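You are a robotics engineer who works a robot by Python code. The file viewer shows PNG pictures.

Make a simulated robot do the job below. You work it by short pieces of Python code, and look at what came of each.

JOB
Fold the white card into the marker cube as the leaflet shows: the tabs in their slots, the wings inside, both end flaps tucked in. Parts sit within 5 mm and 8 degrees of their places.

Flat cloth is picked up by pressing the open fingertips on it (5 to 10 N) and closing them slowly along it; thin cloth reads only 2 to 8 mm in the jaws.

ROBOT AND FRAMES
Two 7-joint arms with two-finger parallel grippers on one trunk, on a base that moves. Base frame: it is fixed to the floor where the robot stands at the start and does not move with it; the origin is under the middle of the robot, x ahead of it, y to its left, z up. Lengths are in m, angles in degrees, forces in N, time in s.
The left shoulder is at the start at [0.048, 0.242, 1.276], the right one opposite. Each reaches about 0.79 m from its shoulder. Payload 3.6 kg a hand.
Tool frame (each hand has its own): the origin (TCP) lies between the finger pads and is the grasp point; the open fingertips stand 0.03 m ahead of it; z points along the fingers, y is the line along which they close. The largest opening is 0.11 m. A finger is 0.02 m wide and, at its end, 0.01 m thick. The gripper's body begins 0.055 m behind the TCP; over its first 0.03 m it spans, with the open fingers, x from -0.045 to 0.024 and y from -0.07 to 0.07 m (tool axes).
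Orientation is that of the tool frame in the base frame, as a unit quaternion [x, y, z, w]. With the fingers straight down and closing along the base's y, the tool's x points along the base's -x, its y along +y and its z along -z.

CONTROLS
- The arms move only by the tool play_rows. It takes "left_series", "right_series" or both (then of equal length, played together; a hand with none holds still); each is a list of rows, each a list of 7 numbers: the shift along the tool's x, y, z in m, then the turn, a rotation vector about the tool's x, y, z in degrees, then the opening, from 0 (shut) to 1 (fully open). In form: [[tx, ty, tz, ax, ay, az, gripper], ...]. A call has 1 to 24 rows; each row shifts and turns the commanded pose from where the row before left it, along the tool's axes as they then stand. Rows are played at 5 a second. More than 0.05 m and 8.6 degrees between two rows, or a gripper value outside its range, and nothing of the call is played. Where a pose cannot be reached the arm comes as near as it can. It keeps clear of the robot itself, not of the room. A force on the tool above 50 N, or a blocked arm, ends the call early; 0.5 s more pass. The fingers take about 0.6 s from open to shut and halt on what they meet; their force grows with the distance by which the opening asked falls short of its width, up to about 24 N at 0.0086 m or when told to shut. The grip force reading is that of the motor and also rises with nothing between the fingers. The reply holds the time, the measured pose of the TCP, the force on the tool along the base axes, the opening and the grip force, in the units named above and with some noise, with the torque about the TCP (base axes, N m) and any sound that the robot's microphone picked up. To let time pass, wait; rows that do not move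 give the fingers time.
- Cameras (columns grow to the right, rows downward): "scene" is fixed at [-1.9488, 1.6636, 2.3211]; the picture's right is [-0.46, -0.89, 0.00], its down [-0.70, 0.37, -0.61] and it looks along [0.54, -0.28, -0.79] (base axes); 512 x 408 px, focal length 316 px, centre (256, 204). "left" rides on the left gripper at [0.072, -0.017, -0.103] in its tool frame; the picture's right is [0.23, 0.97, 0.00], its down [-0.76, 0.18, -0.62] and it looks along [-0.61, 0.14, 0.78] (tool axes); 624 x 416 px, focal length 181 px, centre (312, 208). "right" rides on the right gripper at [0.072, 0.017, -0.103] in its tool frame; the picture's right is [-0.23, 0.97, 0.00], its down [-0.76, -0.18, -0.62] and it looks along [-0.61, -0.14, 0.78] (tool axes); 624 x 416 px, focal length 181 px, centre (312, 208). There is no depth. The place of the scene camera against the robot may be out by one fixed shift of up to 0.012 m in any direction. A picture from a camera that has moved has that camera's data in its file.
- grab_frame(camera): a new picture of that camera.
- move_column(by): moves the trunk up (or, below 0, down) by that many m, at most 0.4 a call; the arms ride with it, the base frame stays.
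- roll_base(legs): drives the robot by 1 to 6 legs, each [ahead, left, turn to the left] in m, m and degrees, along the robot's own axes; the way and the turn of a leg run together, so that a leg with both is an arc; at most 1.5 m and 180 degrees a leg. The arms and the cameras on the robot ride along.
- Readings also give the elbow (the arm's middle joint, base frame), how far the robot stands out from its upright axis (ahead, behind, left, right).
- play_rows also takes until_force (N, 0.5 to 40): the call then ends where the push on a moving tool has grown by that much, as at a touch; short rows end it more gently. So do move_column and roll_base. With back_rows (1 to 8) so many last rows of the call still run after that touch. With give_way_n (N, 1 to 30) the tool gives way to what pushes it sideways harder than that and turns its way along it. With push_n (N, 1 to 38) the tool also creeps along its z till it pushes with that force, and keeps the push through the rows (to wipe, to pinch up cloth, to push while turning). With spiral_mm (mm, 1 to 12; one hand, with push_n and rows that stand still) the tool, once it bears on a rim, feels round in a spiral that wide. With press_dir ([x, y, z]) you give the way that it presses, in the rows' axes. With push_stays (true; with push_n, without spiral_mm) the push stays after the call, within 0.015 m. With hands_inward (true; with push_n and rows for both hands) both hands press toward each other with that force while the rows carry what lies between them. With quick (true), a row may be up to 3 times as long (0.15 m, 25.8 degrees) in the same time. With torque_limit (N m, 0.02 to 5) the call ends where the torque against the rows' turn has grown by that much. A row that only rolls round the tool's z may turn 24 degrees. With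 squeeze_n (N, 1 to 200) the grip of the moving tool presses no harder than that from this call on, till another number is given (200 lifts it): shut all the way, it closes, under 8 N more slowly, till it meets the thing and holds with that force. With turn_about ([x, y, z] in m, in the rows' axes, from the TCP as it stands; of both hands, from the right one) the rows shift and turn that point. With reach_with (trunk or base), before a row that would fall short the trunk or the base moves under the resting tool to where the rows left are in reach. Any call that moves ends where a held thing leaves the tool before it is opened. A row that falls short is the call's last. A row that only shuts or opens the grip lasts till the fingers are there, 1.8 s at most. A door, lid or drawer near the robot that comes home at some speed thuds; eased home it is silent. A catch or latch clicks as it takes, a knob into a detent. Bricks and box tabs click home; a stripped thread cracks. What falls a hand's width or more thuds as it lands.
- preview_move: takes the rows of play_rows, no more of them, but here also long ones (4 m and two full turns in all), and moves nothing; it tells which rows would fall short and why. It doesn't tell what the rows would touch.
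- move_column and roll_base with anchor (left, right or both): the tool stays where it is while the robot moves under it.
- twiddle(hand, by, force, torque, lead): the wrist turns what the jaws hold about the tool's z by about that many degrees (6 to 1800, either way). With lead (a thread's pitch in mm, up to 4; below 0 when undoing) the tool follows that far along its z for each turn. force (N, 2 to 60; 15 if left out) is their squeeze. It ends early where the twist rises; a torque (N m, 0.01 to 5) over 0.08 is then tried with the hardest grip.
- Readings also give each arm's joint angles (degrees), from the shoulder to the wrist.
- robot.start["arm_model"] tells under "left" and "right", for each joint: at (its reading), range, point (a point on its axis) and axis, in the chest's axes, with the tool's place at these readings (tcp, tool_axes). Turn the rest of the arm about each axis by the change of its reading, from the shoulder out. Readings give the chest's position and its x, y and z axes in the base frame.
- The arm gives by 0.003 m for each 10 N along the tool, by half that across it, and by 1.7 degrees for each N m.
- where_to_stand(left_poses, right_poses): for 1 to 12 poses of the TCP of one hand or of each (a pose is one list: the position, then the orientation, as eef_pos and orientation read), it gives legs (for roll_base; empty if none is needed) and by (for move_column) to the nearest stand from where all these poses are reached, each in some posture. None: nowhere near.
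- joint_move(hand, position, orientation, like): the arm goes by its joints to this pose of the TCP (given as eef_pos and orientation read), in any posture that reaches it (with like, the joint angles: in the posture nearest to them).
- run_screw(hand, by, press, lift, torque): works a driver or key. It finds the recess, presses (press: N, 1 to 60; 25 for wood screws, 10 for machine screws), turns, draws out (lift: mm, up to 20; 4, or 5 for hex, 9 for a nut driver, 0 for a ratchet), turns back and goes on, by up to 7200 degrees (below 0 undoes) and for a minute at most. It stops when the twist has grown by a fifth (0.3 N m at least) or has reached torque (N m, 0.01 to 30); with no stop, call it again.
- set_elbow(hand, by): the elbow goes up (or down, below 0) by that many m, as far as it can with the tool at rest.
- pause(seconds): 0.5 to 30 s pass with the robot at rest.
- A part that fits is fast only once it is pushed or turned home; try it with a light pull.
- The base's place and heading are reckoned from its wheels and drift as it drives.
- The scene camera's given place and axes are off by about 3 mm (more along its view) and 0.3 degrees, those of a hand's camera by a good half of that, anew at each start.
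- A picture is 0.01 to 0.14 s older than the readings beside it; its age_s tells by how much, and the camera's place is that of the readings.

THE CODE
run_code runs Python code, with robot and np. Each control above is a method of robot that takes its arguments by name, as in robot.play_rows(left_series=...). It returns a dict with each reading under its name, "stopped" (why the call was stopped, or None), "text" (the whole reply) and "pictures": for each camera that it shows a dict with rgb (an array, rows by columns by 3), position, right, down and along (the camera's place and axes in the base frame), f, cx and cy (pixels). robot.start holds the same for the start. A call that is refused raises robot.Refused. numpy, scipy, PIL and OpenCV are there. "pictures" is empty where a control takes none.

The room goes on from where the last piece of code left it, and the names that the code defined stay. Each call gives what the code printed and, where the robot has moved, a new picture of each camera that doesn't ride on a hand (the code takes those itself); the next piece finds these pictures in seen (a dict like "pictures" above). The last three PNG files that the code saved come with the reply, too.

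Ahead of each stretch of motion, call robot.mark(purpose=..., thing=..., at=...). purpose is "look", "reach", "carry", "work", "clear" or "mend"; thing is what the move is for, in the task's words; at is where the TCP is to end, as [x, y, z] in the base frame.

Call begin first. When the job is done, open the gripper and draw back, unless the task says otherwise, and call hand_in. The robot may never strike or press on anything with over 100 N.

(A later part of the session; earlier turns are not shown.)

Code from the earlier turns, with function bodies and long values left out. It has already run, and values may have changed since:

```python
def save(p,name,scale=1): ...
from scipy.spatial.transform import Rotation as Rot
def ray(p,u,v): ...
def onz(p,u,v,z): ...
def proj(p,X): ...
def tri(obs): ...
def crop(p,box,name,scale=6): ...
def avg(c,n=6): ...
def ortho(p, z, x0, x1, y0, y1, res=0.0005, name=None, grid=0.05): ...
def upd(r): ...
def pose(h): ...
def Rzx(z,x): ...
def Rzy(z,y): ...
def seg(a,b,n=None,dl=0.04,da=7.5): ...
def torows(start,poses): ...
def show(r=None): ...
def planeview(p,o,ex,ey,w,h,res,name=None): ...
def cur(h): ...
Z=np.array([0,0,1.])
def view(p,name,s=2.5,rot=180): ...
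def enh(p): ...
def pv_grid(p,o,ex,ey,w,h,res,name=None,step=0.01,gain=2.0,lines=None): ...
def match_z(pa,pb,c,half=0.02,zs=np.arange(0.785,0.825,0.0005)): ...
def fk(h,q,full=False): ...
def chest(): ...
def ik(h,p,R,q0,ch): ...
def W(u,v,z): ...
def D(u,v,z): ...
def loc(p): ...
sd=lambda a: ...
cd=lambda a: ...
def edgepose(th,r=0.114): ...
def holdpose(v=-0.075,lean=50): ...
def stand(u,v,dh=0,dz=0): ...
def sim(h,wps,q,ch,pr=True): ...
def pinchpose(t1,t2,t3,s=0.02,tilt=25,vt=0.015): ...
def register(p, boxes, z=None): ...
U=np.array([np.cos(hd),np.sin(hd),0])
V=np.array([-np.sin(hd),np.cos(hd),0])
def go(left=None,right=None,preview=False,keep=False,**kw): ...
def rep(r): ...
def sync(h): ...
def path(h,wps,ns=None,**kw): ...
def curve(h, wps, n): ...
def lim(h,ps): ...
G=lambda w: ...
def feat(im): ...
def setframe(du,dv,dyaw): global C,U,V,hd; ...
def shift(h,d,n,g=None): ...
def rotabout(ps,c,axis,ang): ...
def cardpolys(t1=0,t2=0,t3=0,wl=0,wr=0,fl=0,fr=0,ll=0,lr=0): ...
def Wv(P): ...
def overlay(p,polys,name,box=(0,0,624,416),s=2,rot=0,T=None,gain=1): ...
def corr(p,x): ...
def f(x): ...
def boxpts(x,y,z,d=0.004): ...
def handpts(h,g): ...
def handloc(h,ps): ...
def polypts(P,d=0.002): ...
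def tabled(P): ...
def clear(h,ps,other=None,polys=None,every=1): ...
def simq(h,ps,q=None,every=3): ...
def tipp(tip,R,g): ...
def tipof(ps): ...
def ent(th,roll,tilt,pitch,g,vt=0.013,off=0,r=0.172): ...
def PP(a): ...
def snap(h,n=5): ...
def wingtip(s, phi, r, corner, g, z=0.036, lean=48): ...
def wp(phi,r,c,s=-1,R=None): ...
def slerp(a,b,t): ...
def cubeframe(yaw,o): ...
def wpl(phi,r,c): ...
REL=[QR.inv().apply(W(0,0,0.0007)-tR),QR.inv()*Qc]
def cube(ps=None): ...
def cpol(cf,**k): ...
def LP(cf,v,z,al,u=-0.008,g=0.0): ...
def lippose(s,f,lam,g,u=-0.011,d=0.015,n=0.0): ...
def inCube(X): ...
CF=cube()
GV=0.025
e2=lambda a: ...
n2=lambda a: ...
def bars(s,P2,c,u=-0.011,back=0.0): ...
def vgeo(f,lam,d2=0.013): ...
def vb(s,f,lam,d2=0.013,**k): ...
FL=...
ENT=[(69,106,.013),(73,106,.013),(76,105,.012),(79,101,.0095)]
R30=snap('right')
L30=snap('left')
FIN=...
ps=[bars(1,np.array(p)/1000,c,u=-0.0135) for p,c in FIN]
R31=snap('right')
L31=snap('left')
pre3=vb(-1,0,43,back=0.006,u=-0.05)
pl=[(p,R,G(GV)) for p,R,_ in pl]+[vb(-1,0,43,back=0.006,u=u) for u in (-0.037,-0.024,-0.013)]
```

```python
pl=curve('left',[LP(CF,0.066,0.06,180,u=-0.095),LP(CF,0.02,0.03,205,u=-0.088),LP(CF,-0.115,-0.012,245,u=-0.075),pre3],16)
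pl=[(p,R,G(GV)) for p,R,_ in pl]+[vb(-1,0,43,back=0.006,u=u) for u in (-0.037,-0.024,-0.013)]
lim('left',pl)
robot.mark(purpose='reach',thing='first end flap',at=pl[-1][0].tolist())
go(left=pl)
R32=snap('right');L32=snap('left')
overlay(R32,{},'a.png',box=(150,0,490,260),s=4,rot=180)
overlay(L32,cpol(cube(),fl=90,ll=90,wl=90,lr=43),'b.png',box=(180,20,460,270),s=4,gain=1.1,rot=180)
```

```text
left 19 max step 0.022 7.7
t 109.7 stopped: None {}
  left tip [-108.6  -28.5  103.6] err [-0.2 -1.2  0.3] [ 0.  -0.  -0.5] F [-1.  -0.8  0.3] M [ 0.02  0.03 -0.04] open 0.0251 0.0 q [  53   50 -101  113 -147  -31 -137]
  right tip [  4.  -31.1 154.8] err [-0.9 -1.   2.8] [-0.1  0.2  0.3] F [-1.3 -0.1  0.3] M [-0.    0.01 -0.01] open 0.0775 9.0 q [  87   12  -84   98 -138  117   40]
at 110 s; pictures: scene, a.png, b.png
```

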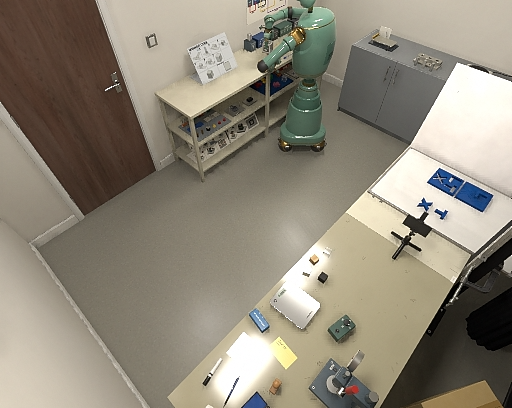

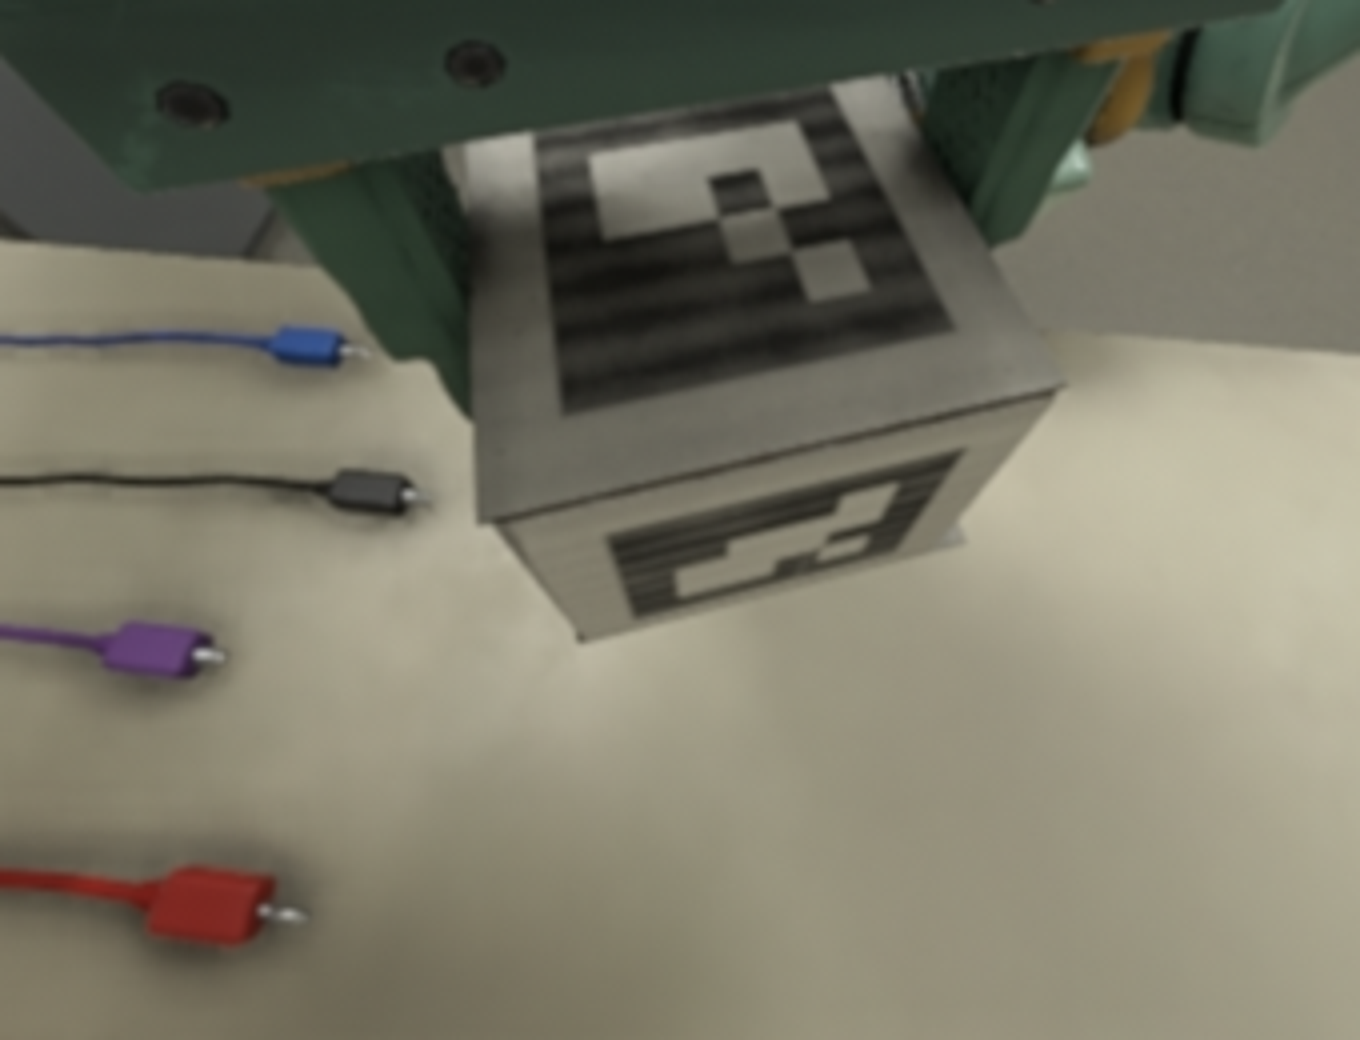

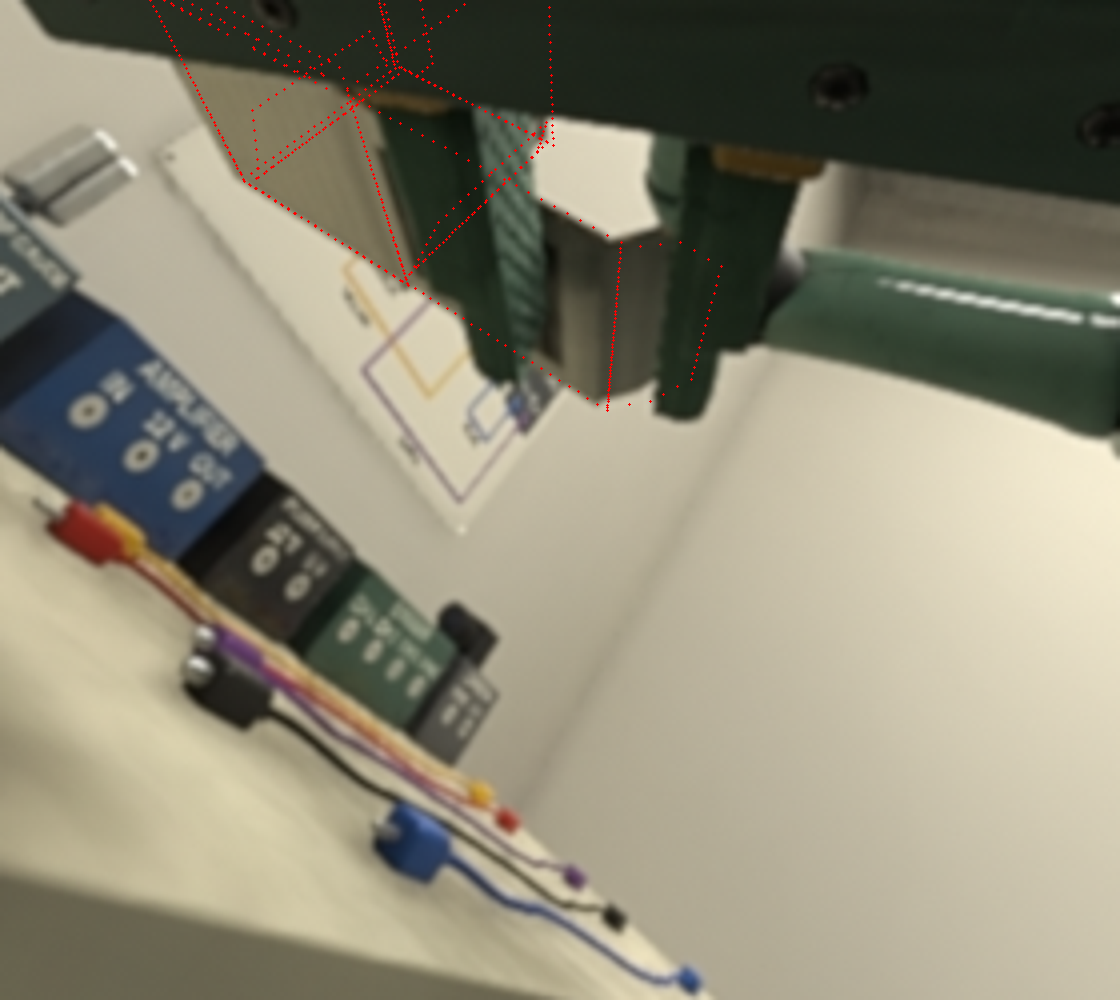

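```python
OFF=np.array([0.0,-0.002])
ps=[vb(-1,*a,u=-0.0145) for a in FL];lim('left',ps)
clear('left',ps+[vb(-1,78,106),bars(-1,np.array([0,.0795]),85)],every=6)
robot.mark(purpose='work',thing='first end flap (fold up and tuck in)',at=vb(-1,78,106)[0].tolist())
go(left=ps)
R33=snap('right');L33=snap('left')
overlay(R33,{},'a.png',box=(150,0,490,260),s=3,rot=180)
P_=cpol(cube(),fl=90,ll=90,wl=90,fr=65,lr=106)
overlay(L33,{k:P_[k] for k in ['p2','p3','fr','lr','wr']},'b.png',box=(230,100,400,250),s=7,gain=1.1,rot=-90)
overlay(L33,{},'c.png',box=(230,100,400,250),s=7,gain=1.1,rot=-90)
```

```text
left 17 max step 0.008 6.8
 0 table [87, 64, 82] other 64 leaf 300
 6 table [123, 91, 148] other 59 leaf 296
12 table [143, 112, 180] other 44 leaf 287
18 table [151, 119, 179] other 18 leaf 262
t 113.3 stopped: None {}
  left tip [-61.4 -21.  173.2] err [-0.2  0.   0.4] [-0.   0.2 -0.2] F [-1.1 -0.1  1.5] M [-0.06  0.   -0.01] open 0.0257 0.7 q [  78   51 -116  118 -128  -34  -63]
  right tip [  4.2 -31.2 154.3] err [-0.7 -1.1  2.3] [-0.2  0.2  0.3] F [ 0.9 -0.5 -1.7] M [-0.03 -0.1   0.05] open 0.0775 8.5 q [  87   12  -84   98 -138  117   40]
at 113 s; pictures: scene, a.png, b.png, c.png
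```

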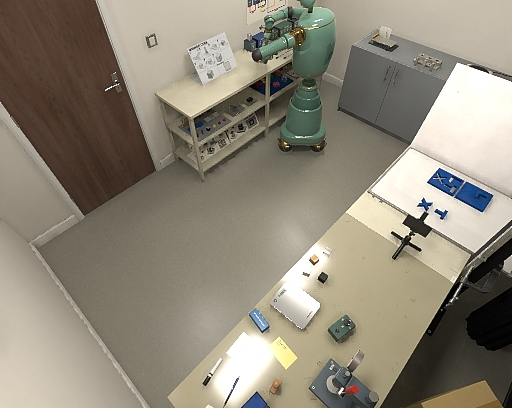

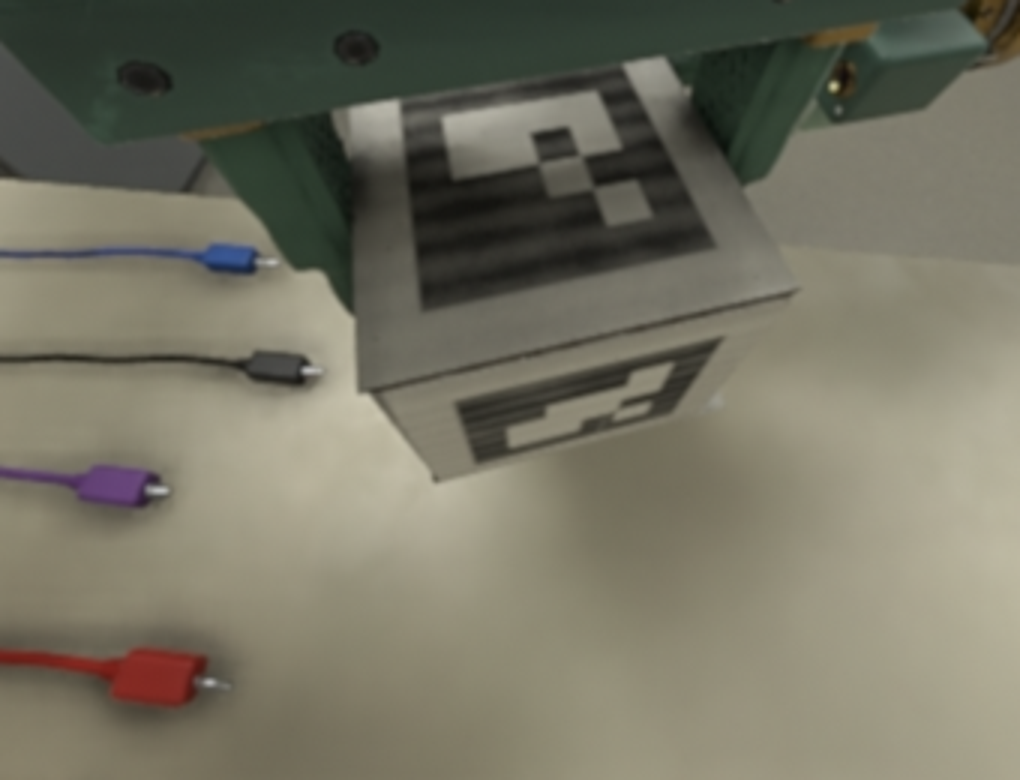

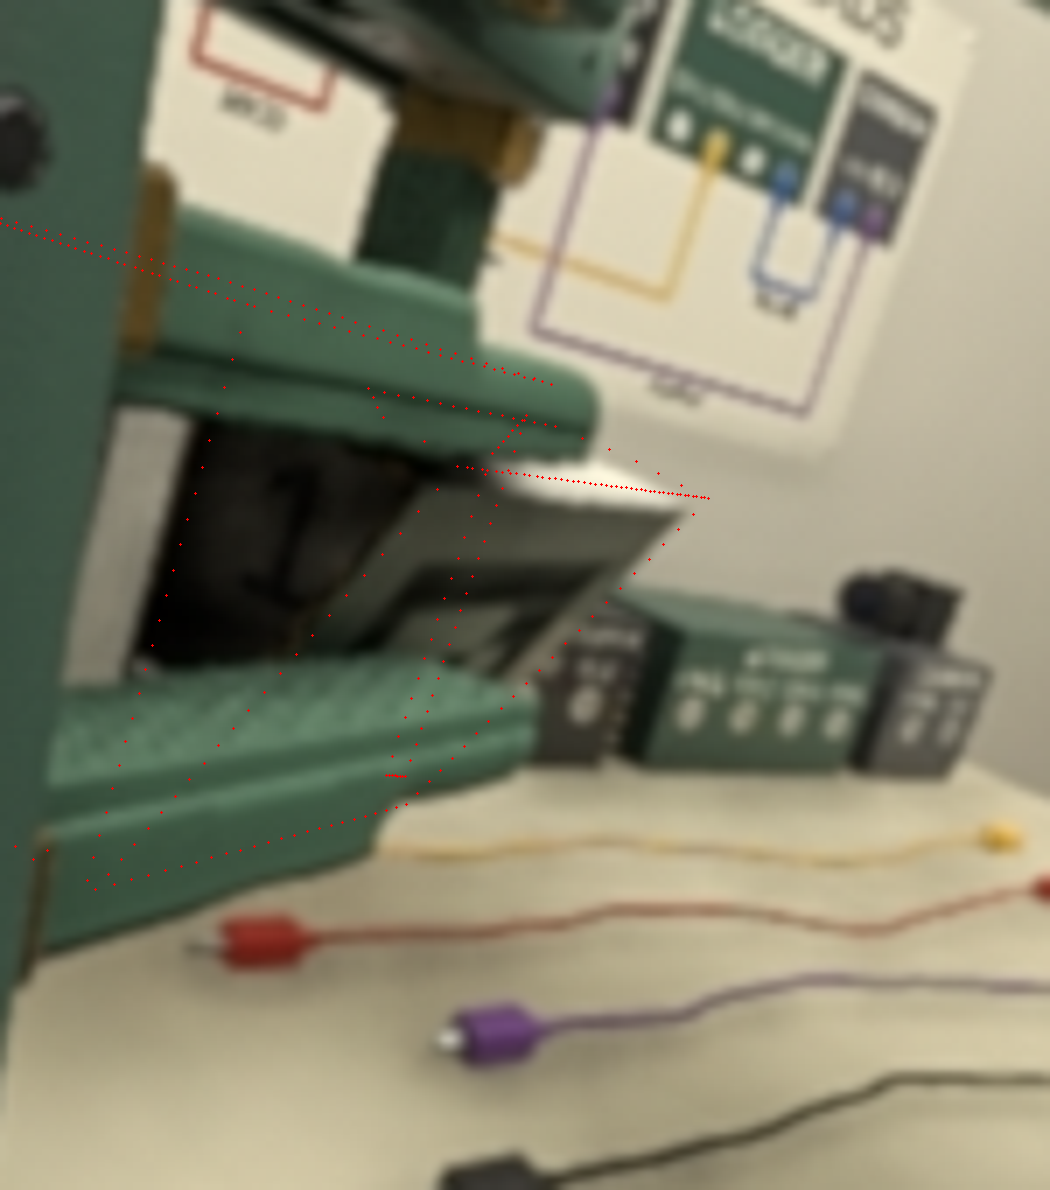

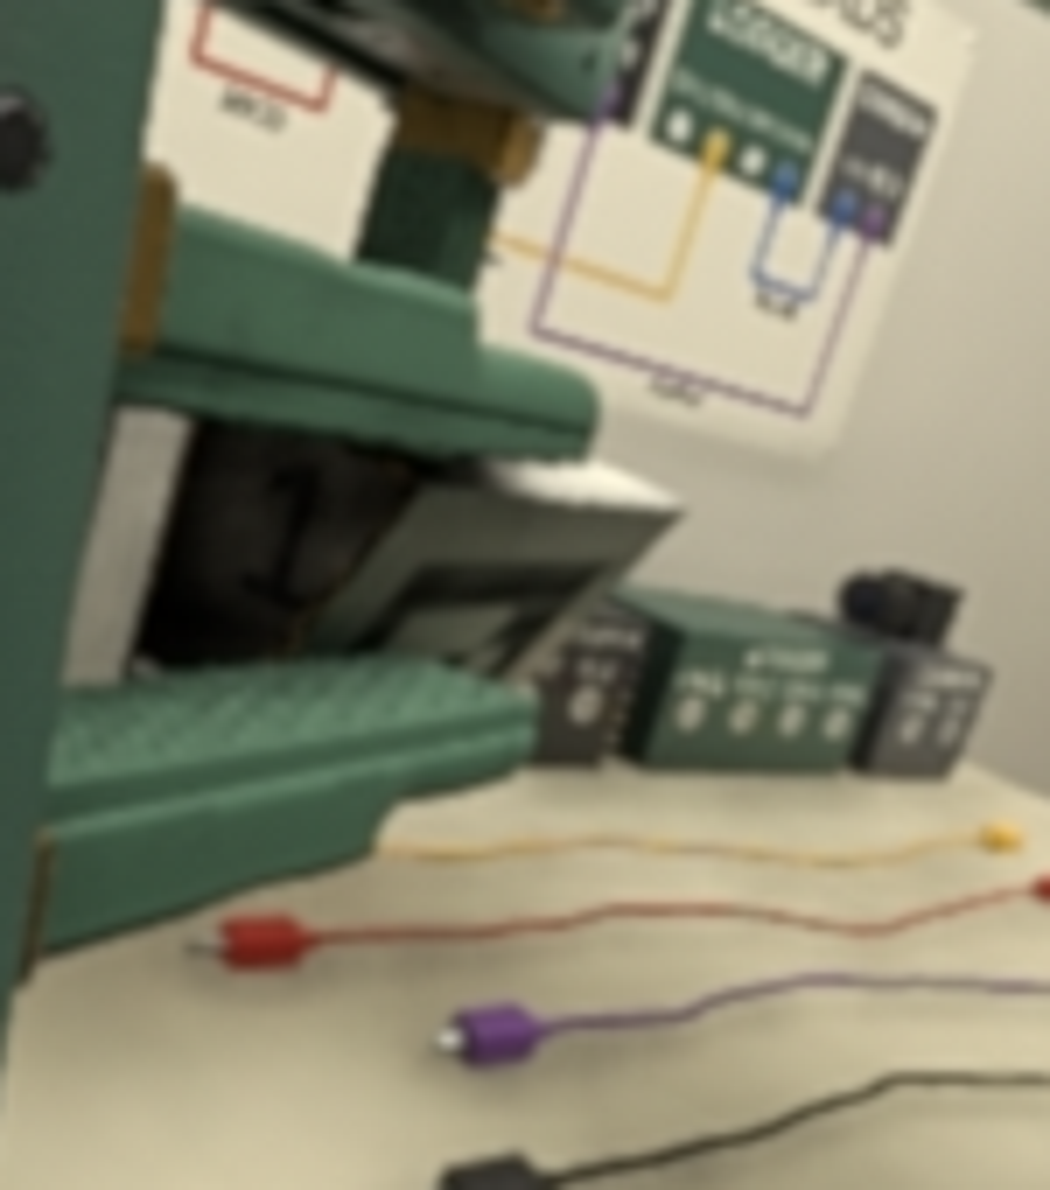

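```python
OFF=np.array([0.001,-0.002])
ps=[vb(-1,*a,u=-0.0145) for a in [(68,106,.013),(71,106,.013),(74,106,.0125),(77,104,.011),(79,101,.009)]]
go(left=ps,until_force=7)
L34=snap('left')
P_=cpol(cube(),fl=90,ll=90,wl=90,fr=79,lr=101)
overlay(L34,{k:P_[k] for k in ['p2','p3','fr','lr','wr']},'b.png',box=(230,100,400,250),s=7,gain=1.1,rot=-90)
overlay(L34,{},'c.png',box=(230,100,400,250),s=7,gain=1.4,rot=-90)
```

```text
t 114.7 stopped: None {}
  left tip [-48.2 -20.6 179.8] err [-0.6 -0.7  2.3] [-0.   0.4 -0.1] F [-1.2  0.6 -0.8] M [0.01 0.03 0.02] open 0.026 1.7 q [  81   50 -117  116 -127  -36  -56]
  right tip [  4.3 -31.  154.9] err [-0.6 -1.   2.9] [-0.1  0.1  0.2] F [ 0.9 -1.3  0.3] M [ 0.01 -0.03 -0.04] open 0.0775 8.5 q [  87   12  -84   98 -138  117   40]
at 115 s; pictures: scene, b.png, c.png
```

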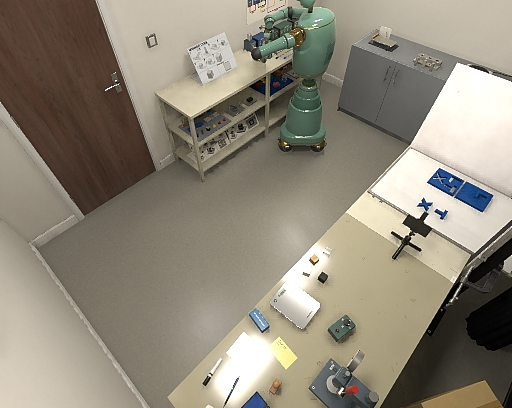

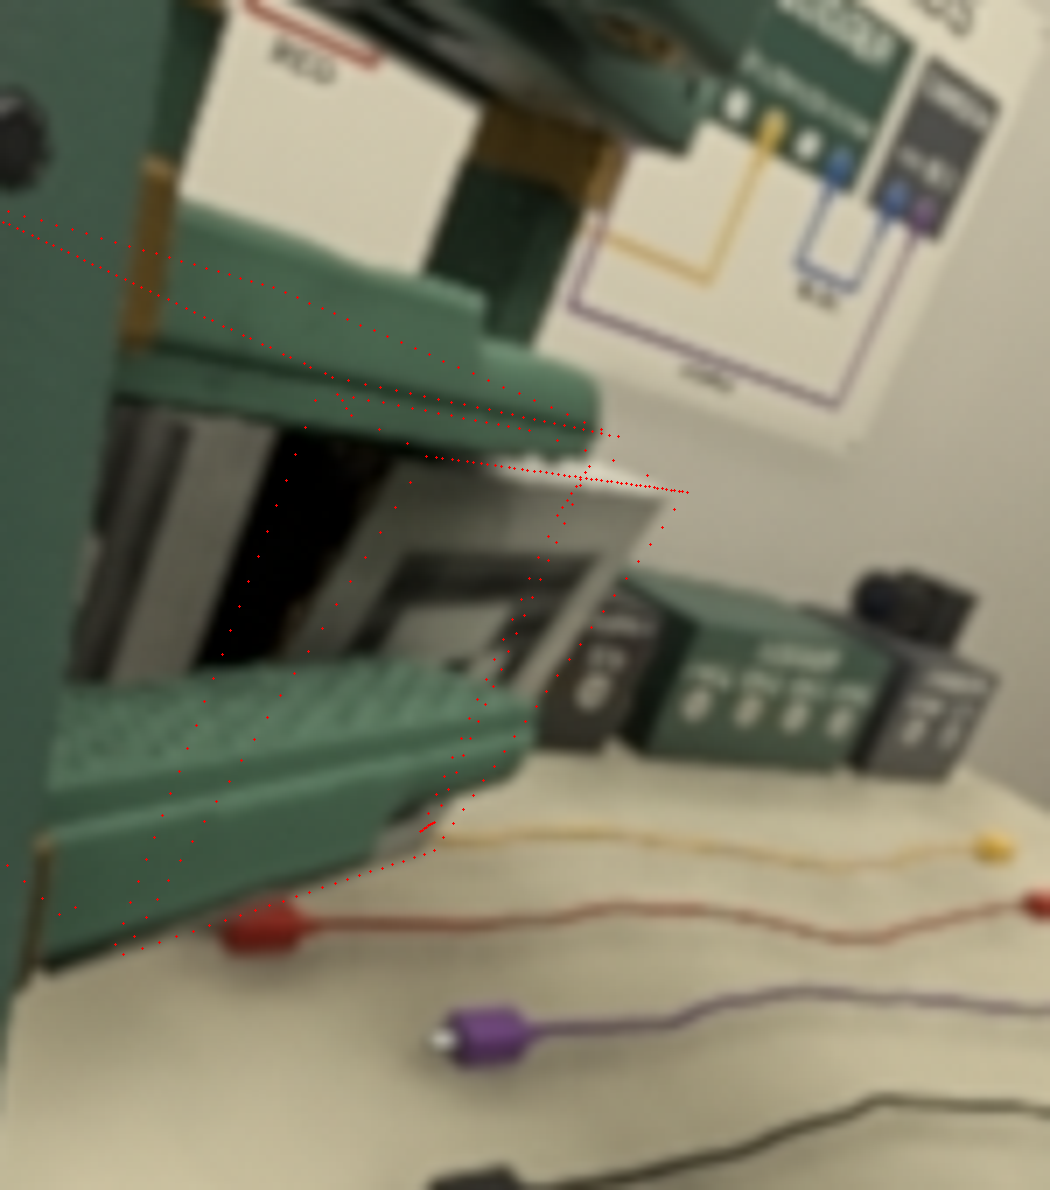

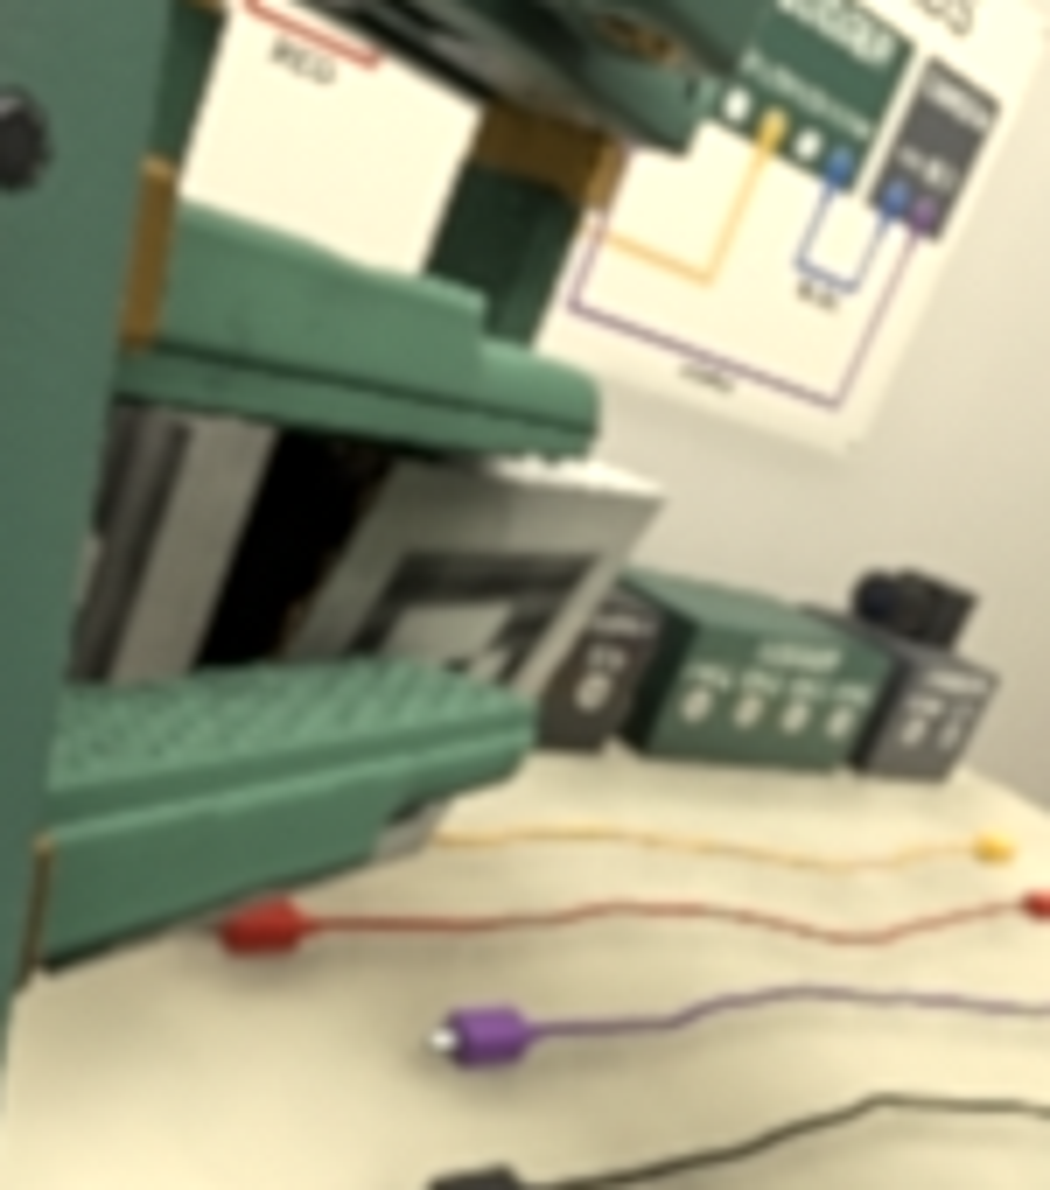

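```python
OFF=np.array([0.001,-0.001])
ps=[bars(-1,np.array(p)/1000,c,u=-0.0145) for p,c in FIN+[((-3.2,79.5),85),((-4.4,79.5),85),((-5.5,79.5),85)]];lim('left',ps)
clear('left',ps[-1:])
go(left=ps,until_force=6)
R35=snap('right');L35=snap('left')
overlay(R35,{},'a.png',box=(150,0,490,260),s=3,rot=180)
P_=cpol(cube(),fl=90,ll=90,wl=90,fr=90,lr=90)
overlay(L35,{k:P_[k] for k in ['p2','p3','fr']},'b.png',box=(230,100,400,250),s=7,gain=1.1,rot=-90)
overlay(L35,{},'c.png',box=(230,100,400,250),s=7,gain=1.2,rot=-90)
```

```text
left 12 max step 0.003 5.0
 0 table [152, 120, 179] other 12 leaf 257
t 117.2 stopped: stopped in row 9 (left hand): the force on the tool changed by as much as was asked; the commanded pose now lies on the row's line, as far along as the tool got {'stopped in row 9 (left hand)': "the force on the tool changed by as much as was asked; the commanded pose now lies on the row's line, as far along as the tool got"}
  left tip [-42.7 -20.4 182.1] err [0. 0. 0.] [0. 0. 0.] F [-0.6  0.2 -0.2] M [-0.03 -0.01 -0.01] open 0.0252 0.2 q [  81   50 -116  115 -130  -35  -69]
  right tip [  5.8 -30.9 153.2] err [ 0.8 -0.9  1.2] [ 0.   0.  -0.1] F [ 0.5  1.  -0.5] M [-0.01 -0.05 -0.02] open 0.0775 9.2 q [  87   12  -84   98 -138  117   40]
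at 117 s; pictures: scene, a.png, b.png, c.png
```

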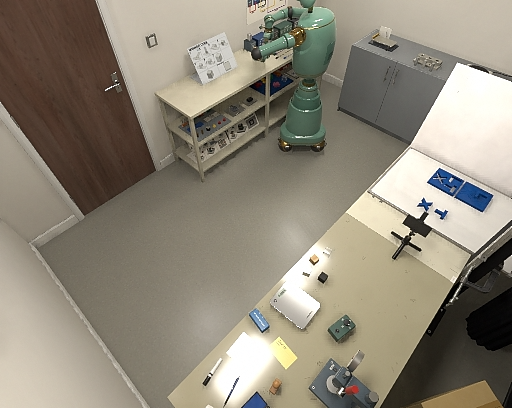

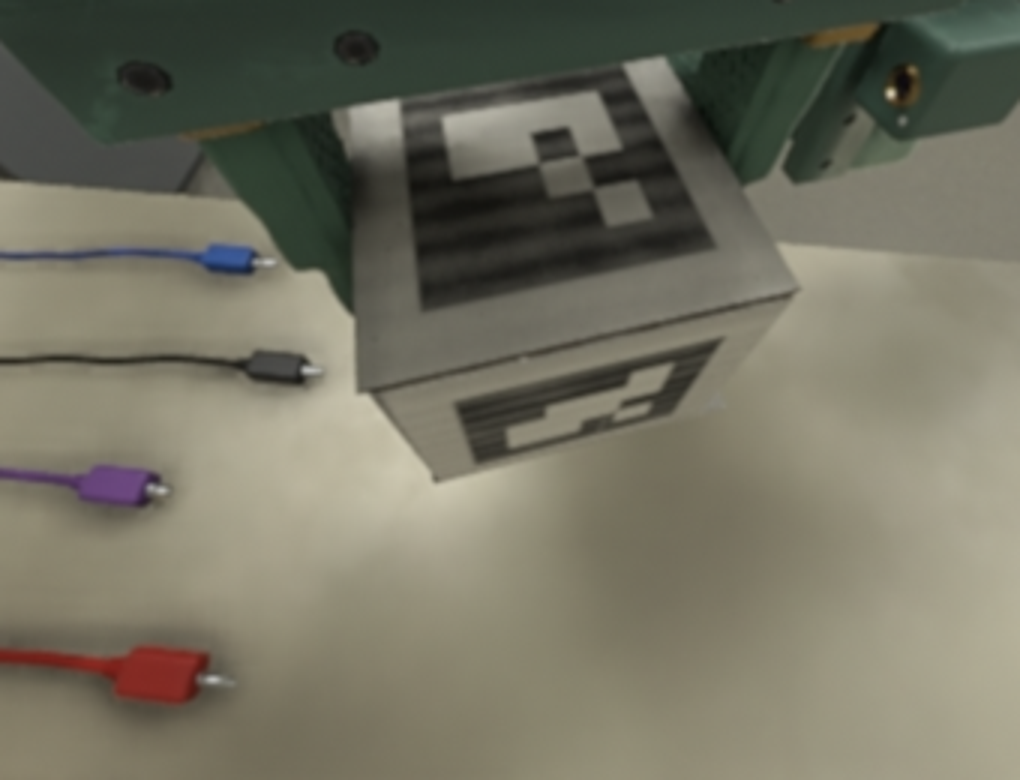

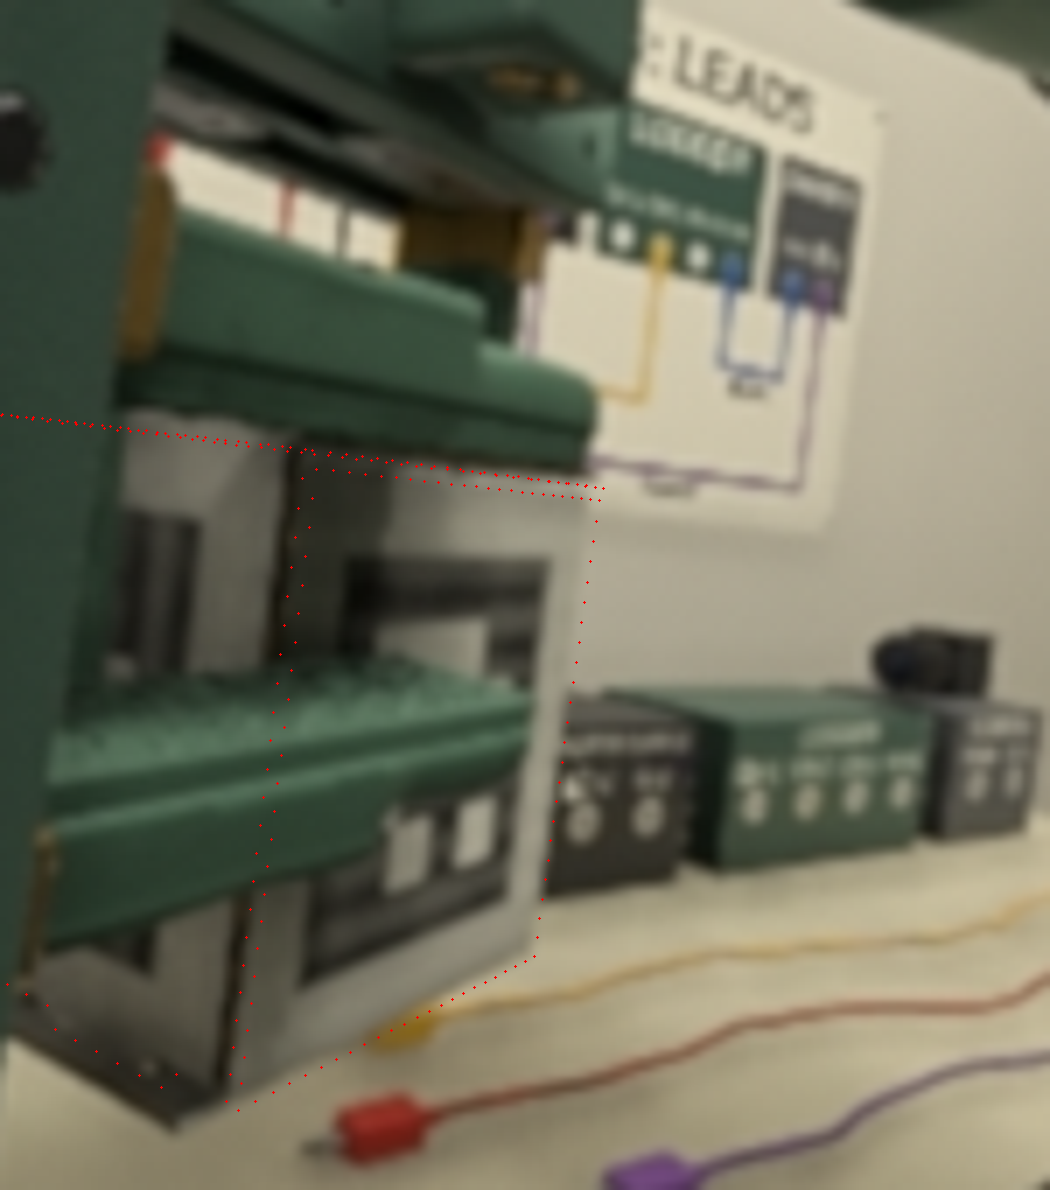

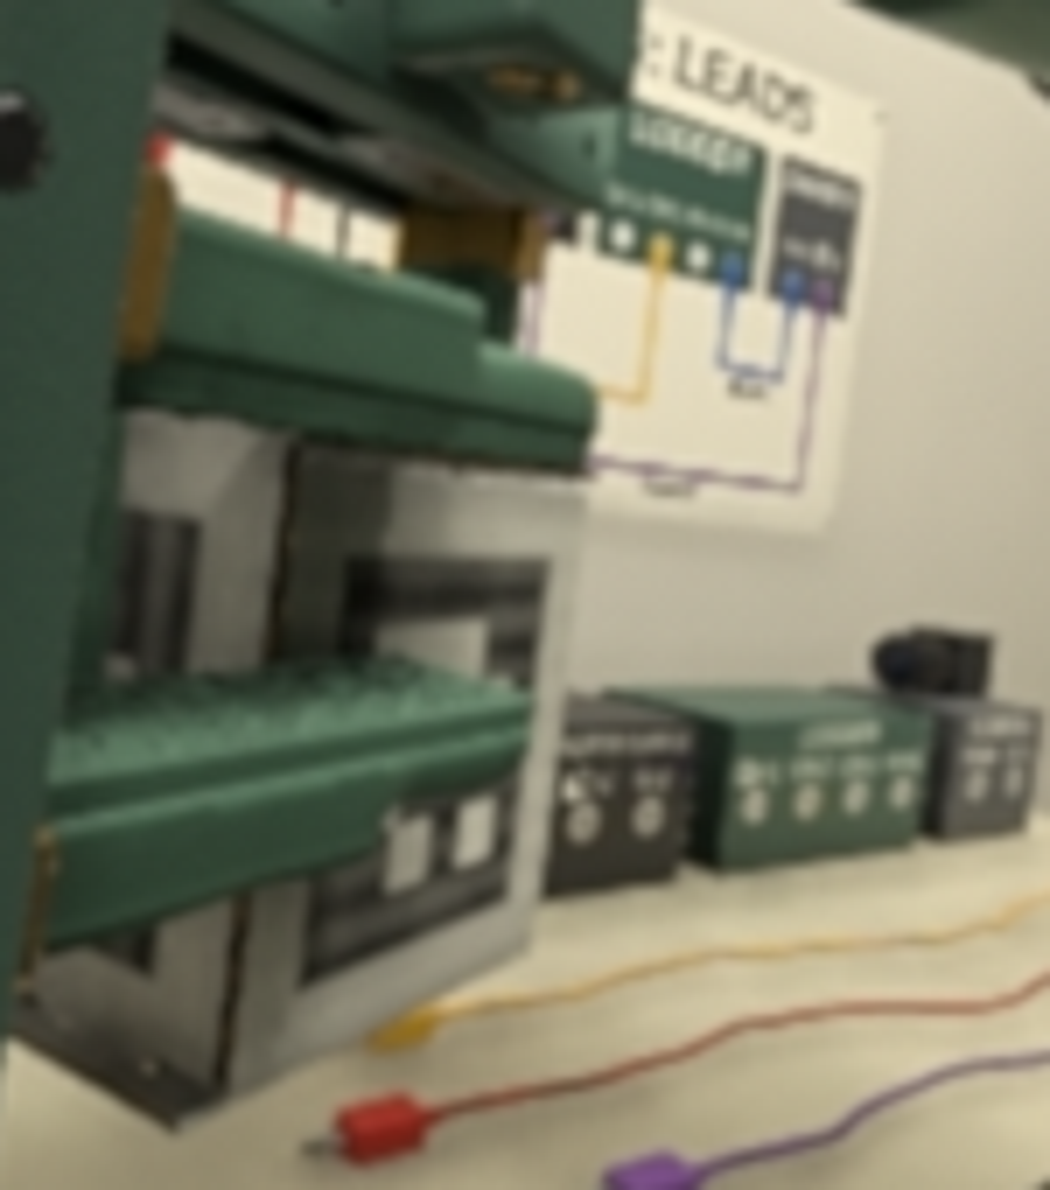

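```python
Qt=Rot.from_matrix(np.stack([U,V,Z],1));QRt=Qt*REL[1].inv();tRt=W(0,0,0)-QRt.apply(REL[0])
c0=cur('right');dn=(tRt+0.006*Z,QRt,0)
pr=[c0]*3+curve('right',[(c0[0]+D(0.005,0,-0.04),c0[1],0),(tRt+0.04*Z,QRt,0),dn],19)
zl=D(0.55,-0.7,-0.45)
endL=tipp(W(-0.09,0.125,0.145),Rzx(zl,D(-0.6,-0.5,-0.6)),1)
cl=cur('left')
pl=curve('left',[tipp(W(-0.085,0.07,0.185),cl[1],cl[2]),tipp(W(-0.095,0.11,0.17),slerp(cl[1],endL[1],.6),.6),endL],22)
lim('left',pl);lim('right',pr)
K=dict(fl=90,ll=90,wl=90,fr=90,lr=90,wr=90)
clear('left',pl,other=[(p,R,0.71) for p,R,_ in pr],polys=[cpol(cube(q),**K) for q in pr],every=2)
go(left=pl,right=pr,preview=True);simq('left',pl,every=5);
```

```text
left 22 max step 0.011 3.3
right 22 max step 0.007 8.0
 0 table [153, 121, 184] other 25 leaf 266 {'p2': 6, 'p3': 3, 'fr': 2, 'lr': 7}
 2 table [153, 123, 188] other 27 leaf 270 {'p2': 13, 'p3': 10, 'fr': 10, 'lr': 15}
 4 table [152, 126, 194] other 23 leaf 277 {}
 6 table [149, 130, 202] other 30 leaf 287 {}
 8 table [145, 135, 212] other 50 leaf 299 {}
10 table [138, 141, 222] other 68 leaf 310 {}
12 table [130, 148, 229] other 73 leaf 324 {}
14 table [121, 154, 233] other 72 leaf 318 {}
16 table [113, 159, 236] other 76 leaf 314 {}
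18 table [106, 159, 236] other 80 leaf 310 {}
20 table [100, 158, 235] other 81 leaf 307 {}
21 table [98, 157, 234] other 81 leaf 306 {}
preview 22 every row is in reach
   0 [  81.   52. -117.  116. -131.  -36.  -69.] 0.0
   5 [  84.   62. -122.  123. -136.  -35.  -69.] 0.0
   10 [  87.   75. -125.  132. -143.  -23.  -76.] 0.0
   15 [  65.   85. -103.  141. -114.   -5. -126.] 0.1
   17 [ 105.   84. -147.  143.  -66.  -12. -172.] 2.9
   18 [ 104.   84. -147.  143.  -68.  -14. -172.] 8.3
   19 [ 103.   84. -147.  143.  -69.  -15. -172.] 13.1
   20 [ 102.   84. -147.  142.  -69.  -17. -172.] 17.3
   21 [ 101.   84. -147.  142.  -70.  -18. -172.] 20.8
at 117 s; pictures: scene
```

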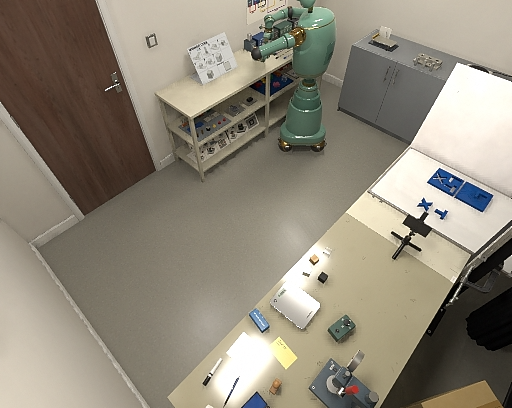

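```python
endL=tipp(W(-0.065,0.135,0.11),Rzx(D(0.1,-1,-0.16),D(-1,0,0)),1)
pl=curve('left',[tipp(W(-0.085,0.08,0.185),cl[1],cl[2]),tipp(W(-0.08,0.13,0.15),slerp(cl[1],endL[1],.6),.6),endL],22)
lim('left',pl)
clear('left',pl,other=[(p,R,0.71) for p,R,_ in pr],polys=[cpol(cube(q),**K) for q in pr],every=4);simq('left',pl,every=7)
robot.mark(purpose='carry',thing='marker cube (set down on the bench)',at=tRt.tolist())
r=go(left=pl,right=pr)
if r['stopped'] is None: go(right=shift('right',-0.012*Z,9),until_force=3)
R36=snap('right');L36=snap('left')
overlay(R36,{},'a.png',box=(150,0,490,260),s=3,rot=180)
overlay(L36,{},'b.png',box=(200,80,420,260),s=6,rot=-90)
```

```text
left 22 max step 0.012 0.8
 0 table [153, 121, 183] other 25 leaf 266 {'p2': 6, 'p3': 3, 'fr': 2, 'lr': 7}
 4 table [149, 122, 189] other 26 leaf 271 {}
 8 table [135, 116, 191] other 60 leaf 279 {}
12 table [110, 103, 186] other 77 leaf 280 {}
16 table [79, 85, 174] other 92 leaf 279 {}
20 table [51, 59, 160] other 68 leaf 266 {}
21 table [46, 54, 157] other 66 leaf 266 {}
   0 [  81.   52. -117.  116. -131.  -36.  -69.] 0.0
   7 [  85.   65. -125.  119. -141.  -45.  -58.] 0.0
   14 [  85.   71. -128.  114. -149.  -51.  -48.] 0.0
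   21 [  83.   69. -128.  108. -150.  -52.  -46.] 0.0
t 122.7 stopped: None {}
  left tip [-64.3 135.  110.5] err [0.6 0.  0.4] [-0.1 -0.2  0.2] F [ 0.  -0.5 -0.1] M [-0.03 -0.01 -0.03] open 0.1099 0.1 q [  87   68 -132  108 -147  -53  -48]
  right tip [ 1.6 -2.7 45.2] err [1.5 0.8 3.6] [-0.  -0.3 -0.3] F [-0.2 -1.4 -0.3] M [-0.02 -0.01 -0.01] open 0.0775 8.7 q [  85    5 -102   88 -130   94  -33]
t 124.9 stopped: stopped in row 8 (right hand): the force on the tool changed by as much as was asked; the commanded pose now lies on the row's line, as far along as the tool got {'stopped in row 8 (right hand)': "the force on the tool changed by as much as was asked; the commanded pose now lies on the row's line, as far along as the tool got"}
  left tip [-64.4 135.  110.5] err [0.4 0.  0.4] [-0.1 -0.2  0.2] F [-0.  -0.2  0.2] M [-0.02 -0.01  0.02] open 0.1099 0.0 q [  87   68 -132  108 -147  -53  -48]
  right tip [ 0.6 -4.1 36.4] err [0. 0. 0.] [0. 0. 0.] F [-0.4 -0.2 -1.3] M [-0.01 -0.01 -0.02] open 0.0775 8.4 q [  84    5 -102   87 -130   93  -33]
at 125 s; pictures: scene, a.png, b.png
```

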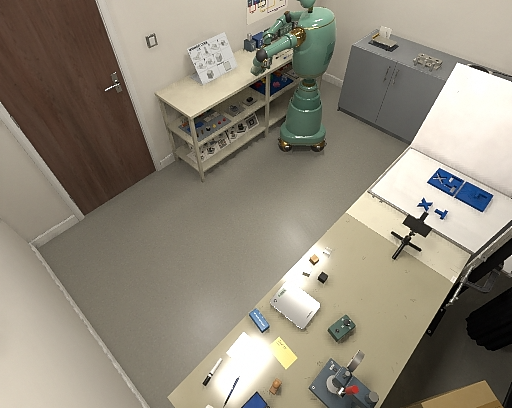

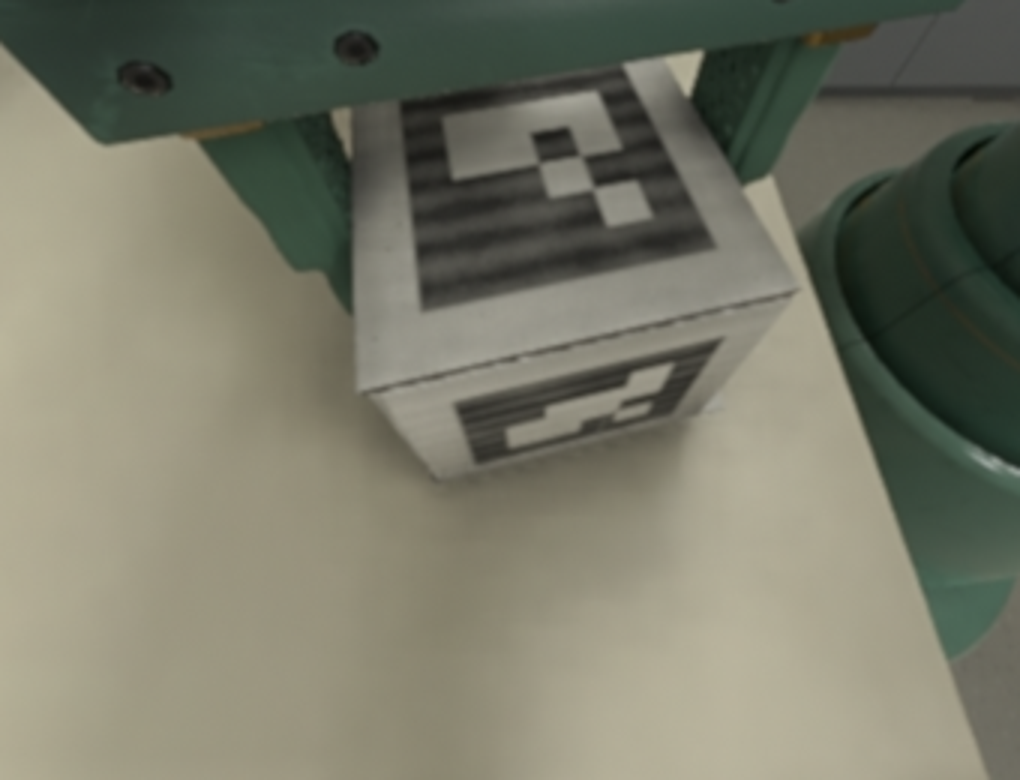

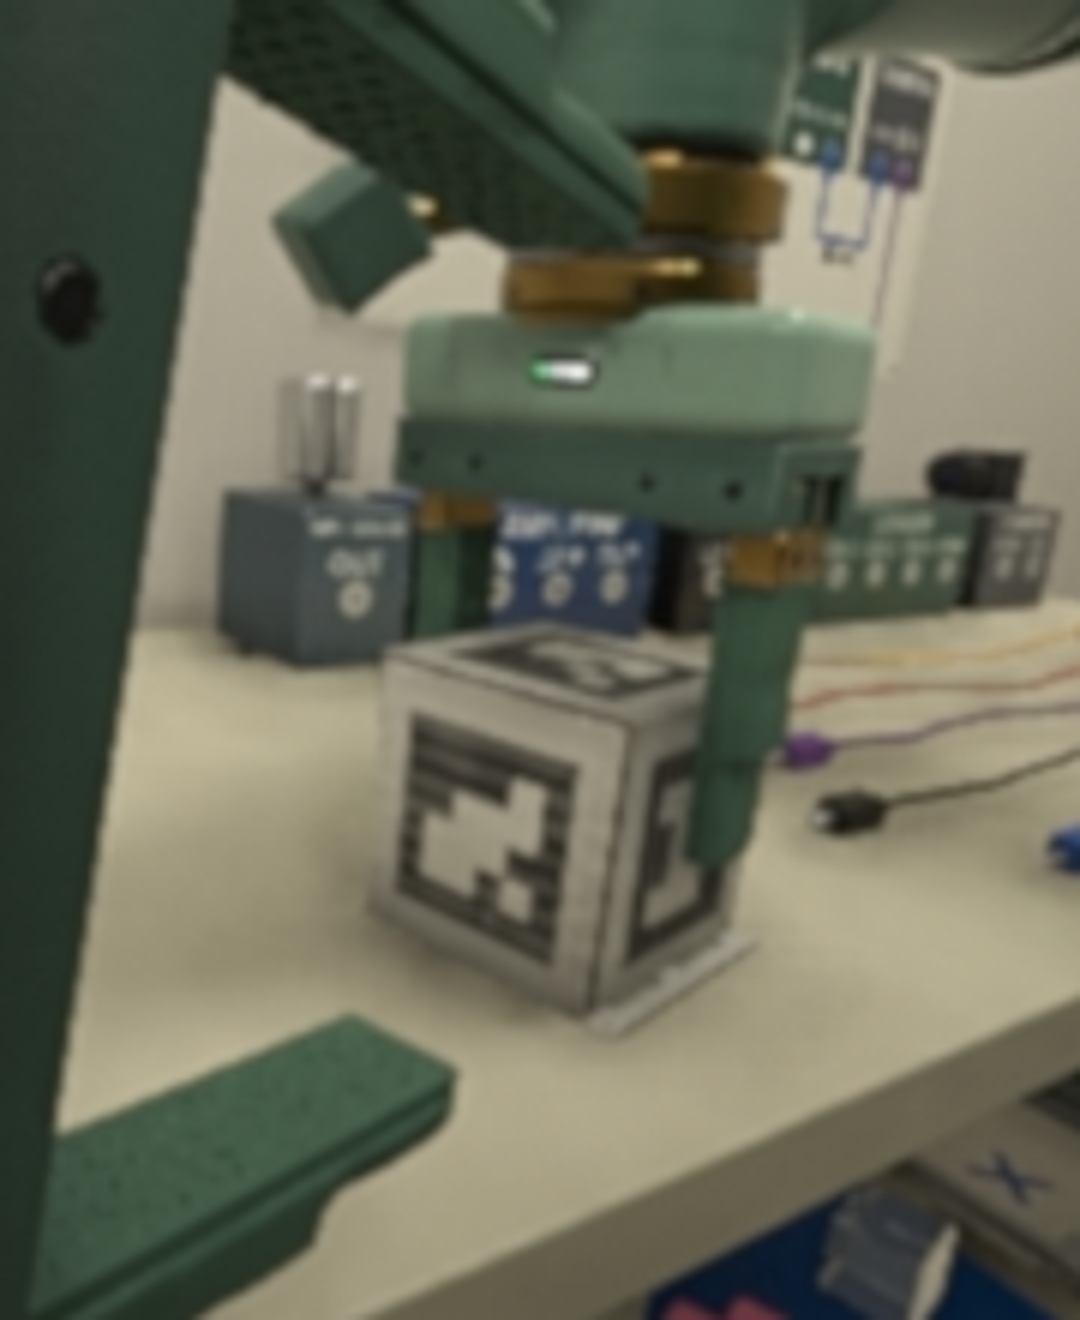

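```python
c0=cur('right')
endR=tipp(W(-0.02,-0.12,0.125),Rzx(D(0,sd(35),-cd(35)),Z),1)
pr=[(c0[0],c0[1],G(0.086)),(c0[0],c0[1],G(0.102))]+[(p,R,1) for p,R,_ in curve('right',[tipp(W(0,-0.03,0.10),slerp(c0[1],endR[1],.2),1),tipp(W(0,-0.08,0.12),slerp(c0[1],endR[1],.7),1),endR],10)]
lim('right',pr);clear('right',pr,polys=cardpolys(90,90,90,**K),every=2)
robot.mark(purpose='clear',thing='marker cube',at=endR[0].tolist())
go(right=pr)
R37=snap('right',10);L37=snap('left',10)
P_=cardpolys(90,90,90,**K);P_={k:P_[k] for k in ['base','p1','p2','p3']}
overlay(R37,{},'a.png',box=(270,20,410,140),s=8)
overlay(L37,{},'b.png',box=(290,115,390,215),s=10,rot=-90)
overlay(L37,P_,'c.png',box=(290,115,390,215),s=10,rot=-90)
```

```text
right 12 max step 0.02 4.9
 0 table [35, 120, 157] other 68 leaf 229 {'p1': 5, 'p2': 4, 'p3': 4, 'll': 16, 'lr': 13}
 2 table [48, 133, 172] other 73 leaf 228 {'p1': 17, 'p2': 16, 'p3': 16}
 4 table [76, 157, 207] other 103 leaf 250 {'p1': 16, 'p2': 16, 'p3': 17, 'wr': 18, 'fr': 17, 'lr': 19}
 6 table [99, 171, 237] other 154 leaf 278 {}
 8 table [112, 174, 251] other 207 leaf 308 {}
10 table [118, 170, 253] other 231 leaf 334 {}
11 table [119, 168, 252] other 240 leaf 344 {}
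t 128.3 stopped: None {}
  left tip [-64.3 135.1 110.5] err [0.6 0.1 0.4] [-0.1 -0.2  0.2] F [-0.4 -0.5 -0.4] M [0.   0.   0.03] open 0.1099 0.1 q [  87   68 -132  108 -147  -53  -48]
  right tip [ -19.3 -119.9  126.4] err [0.7 0.2 1.4] [-0.1 -0.1  0.1] F [-0.5 -0.4  0.5] M [-0.04 -0.    0.  ] open 0.1101 0.1 q [  73   51  -81  119 -111   67  -47]
at 128 s; pictures: scene, a.png, b.png, c.png
```

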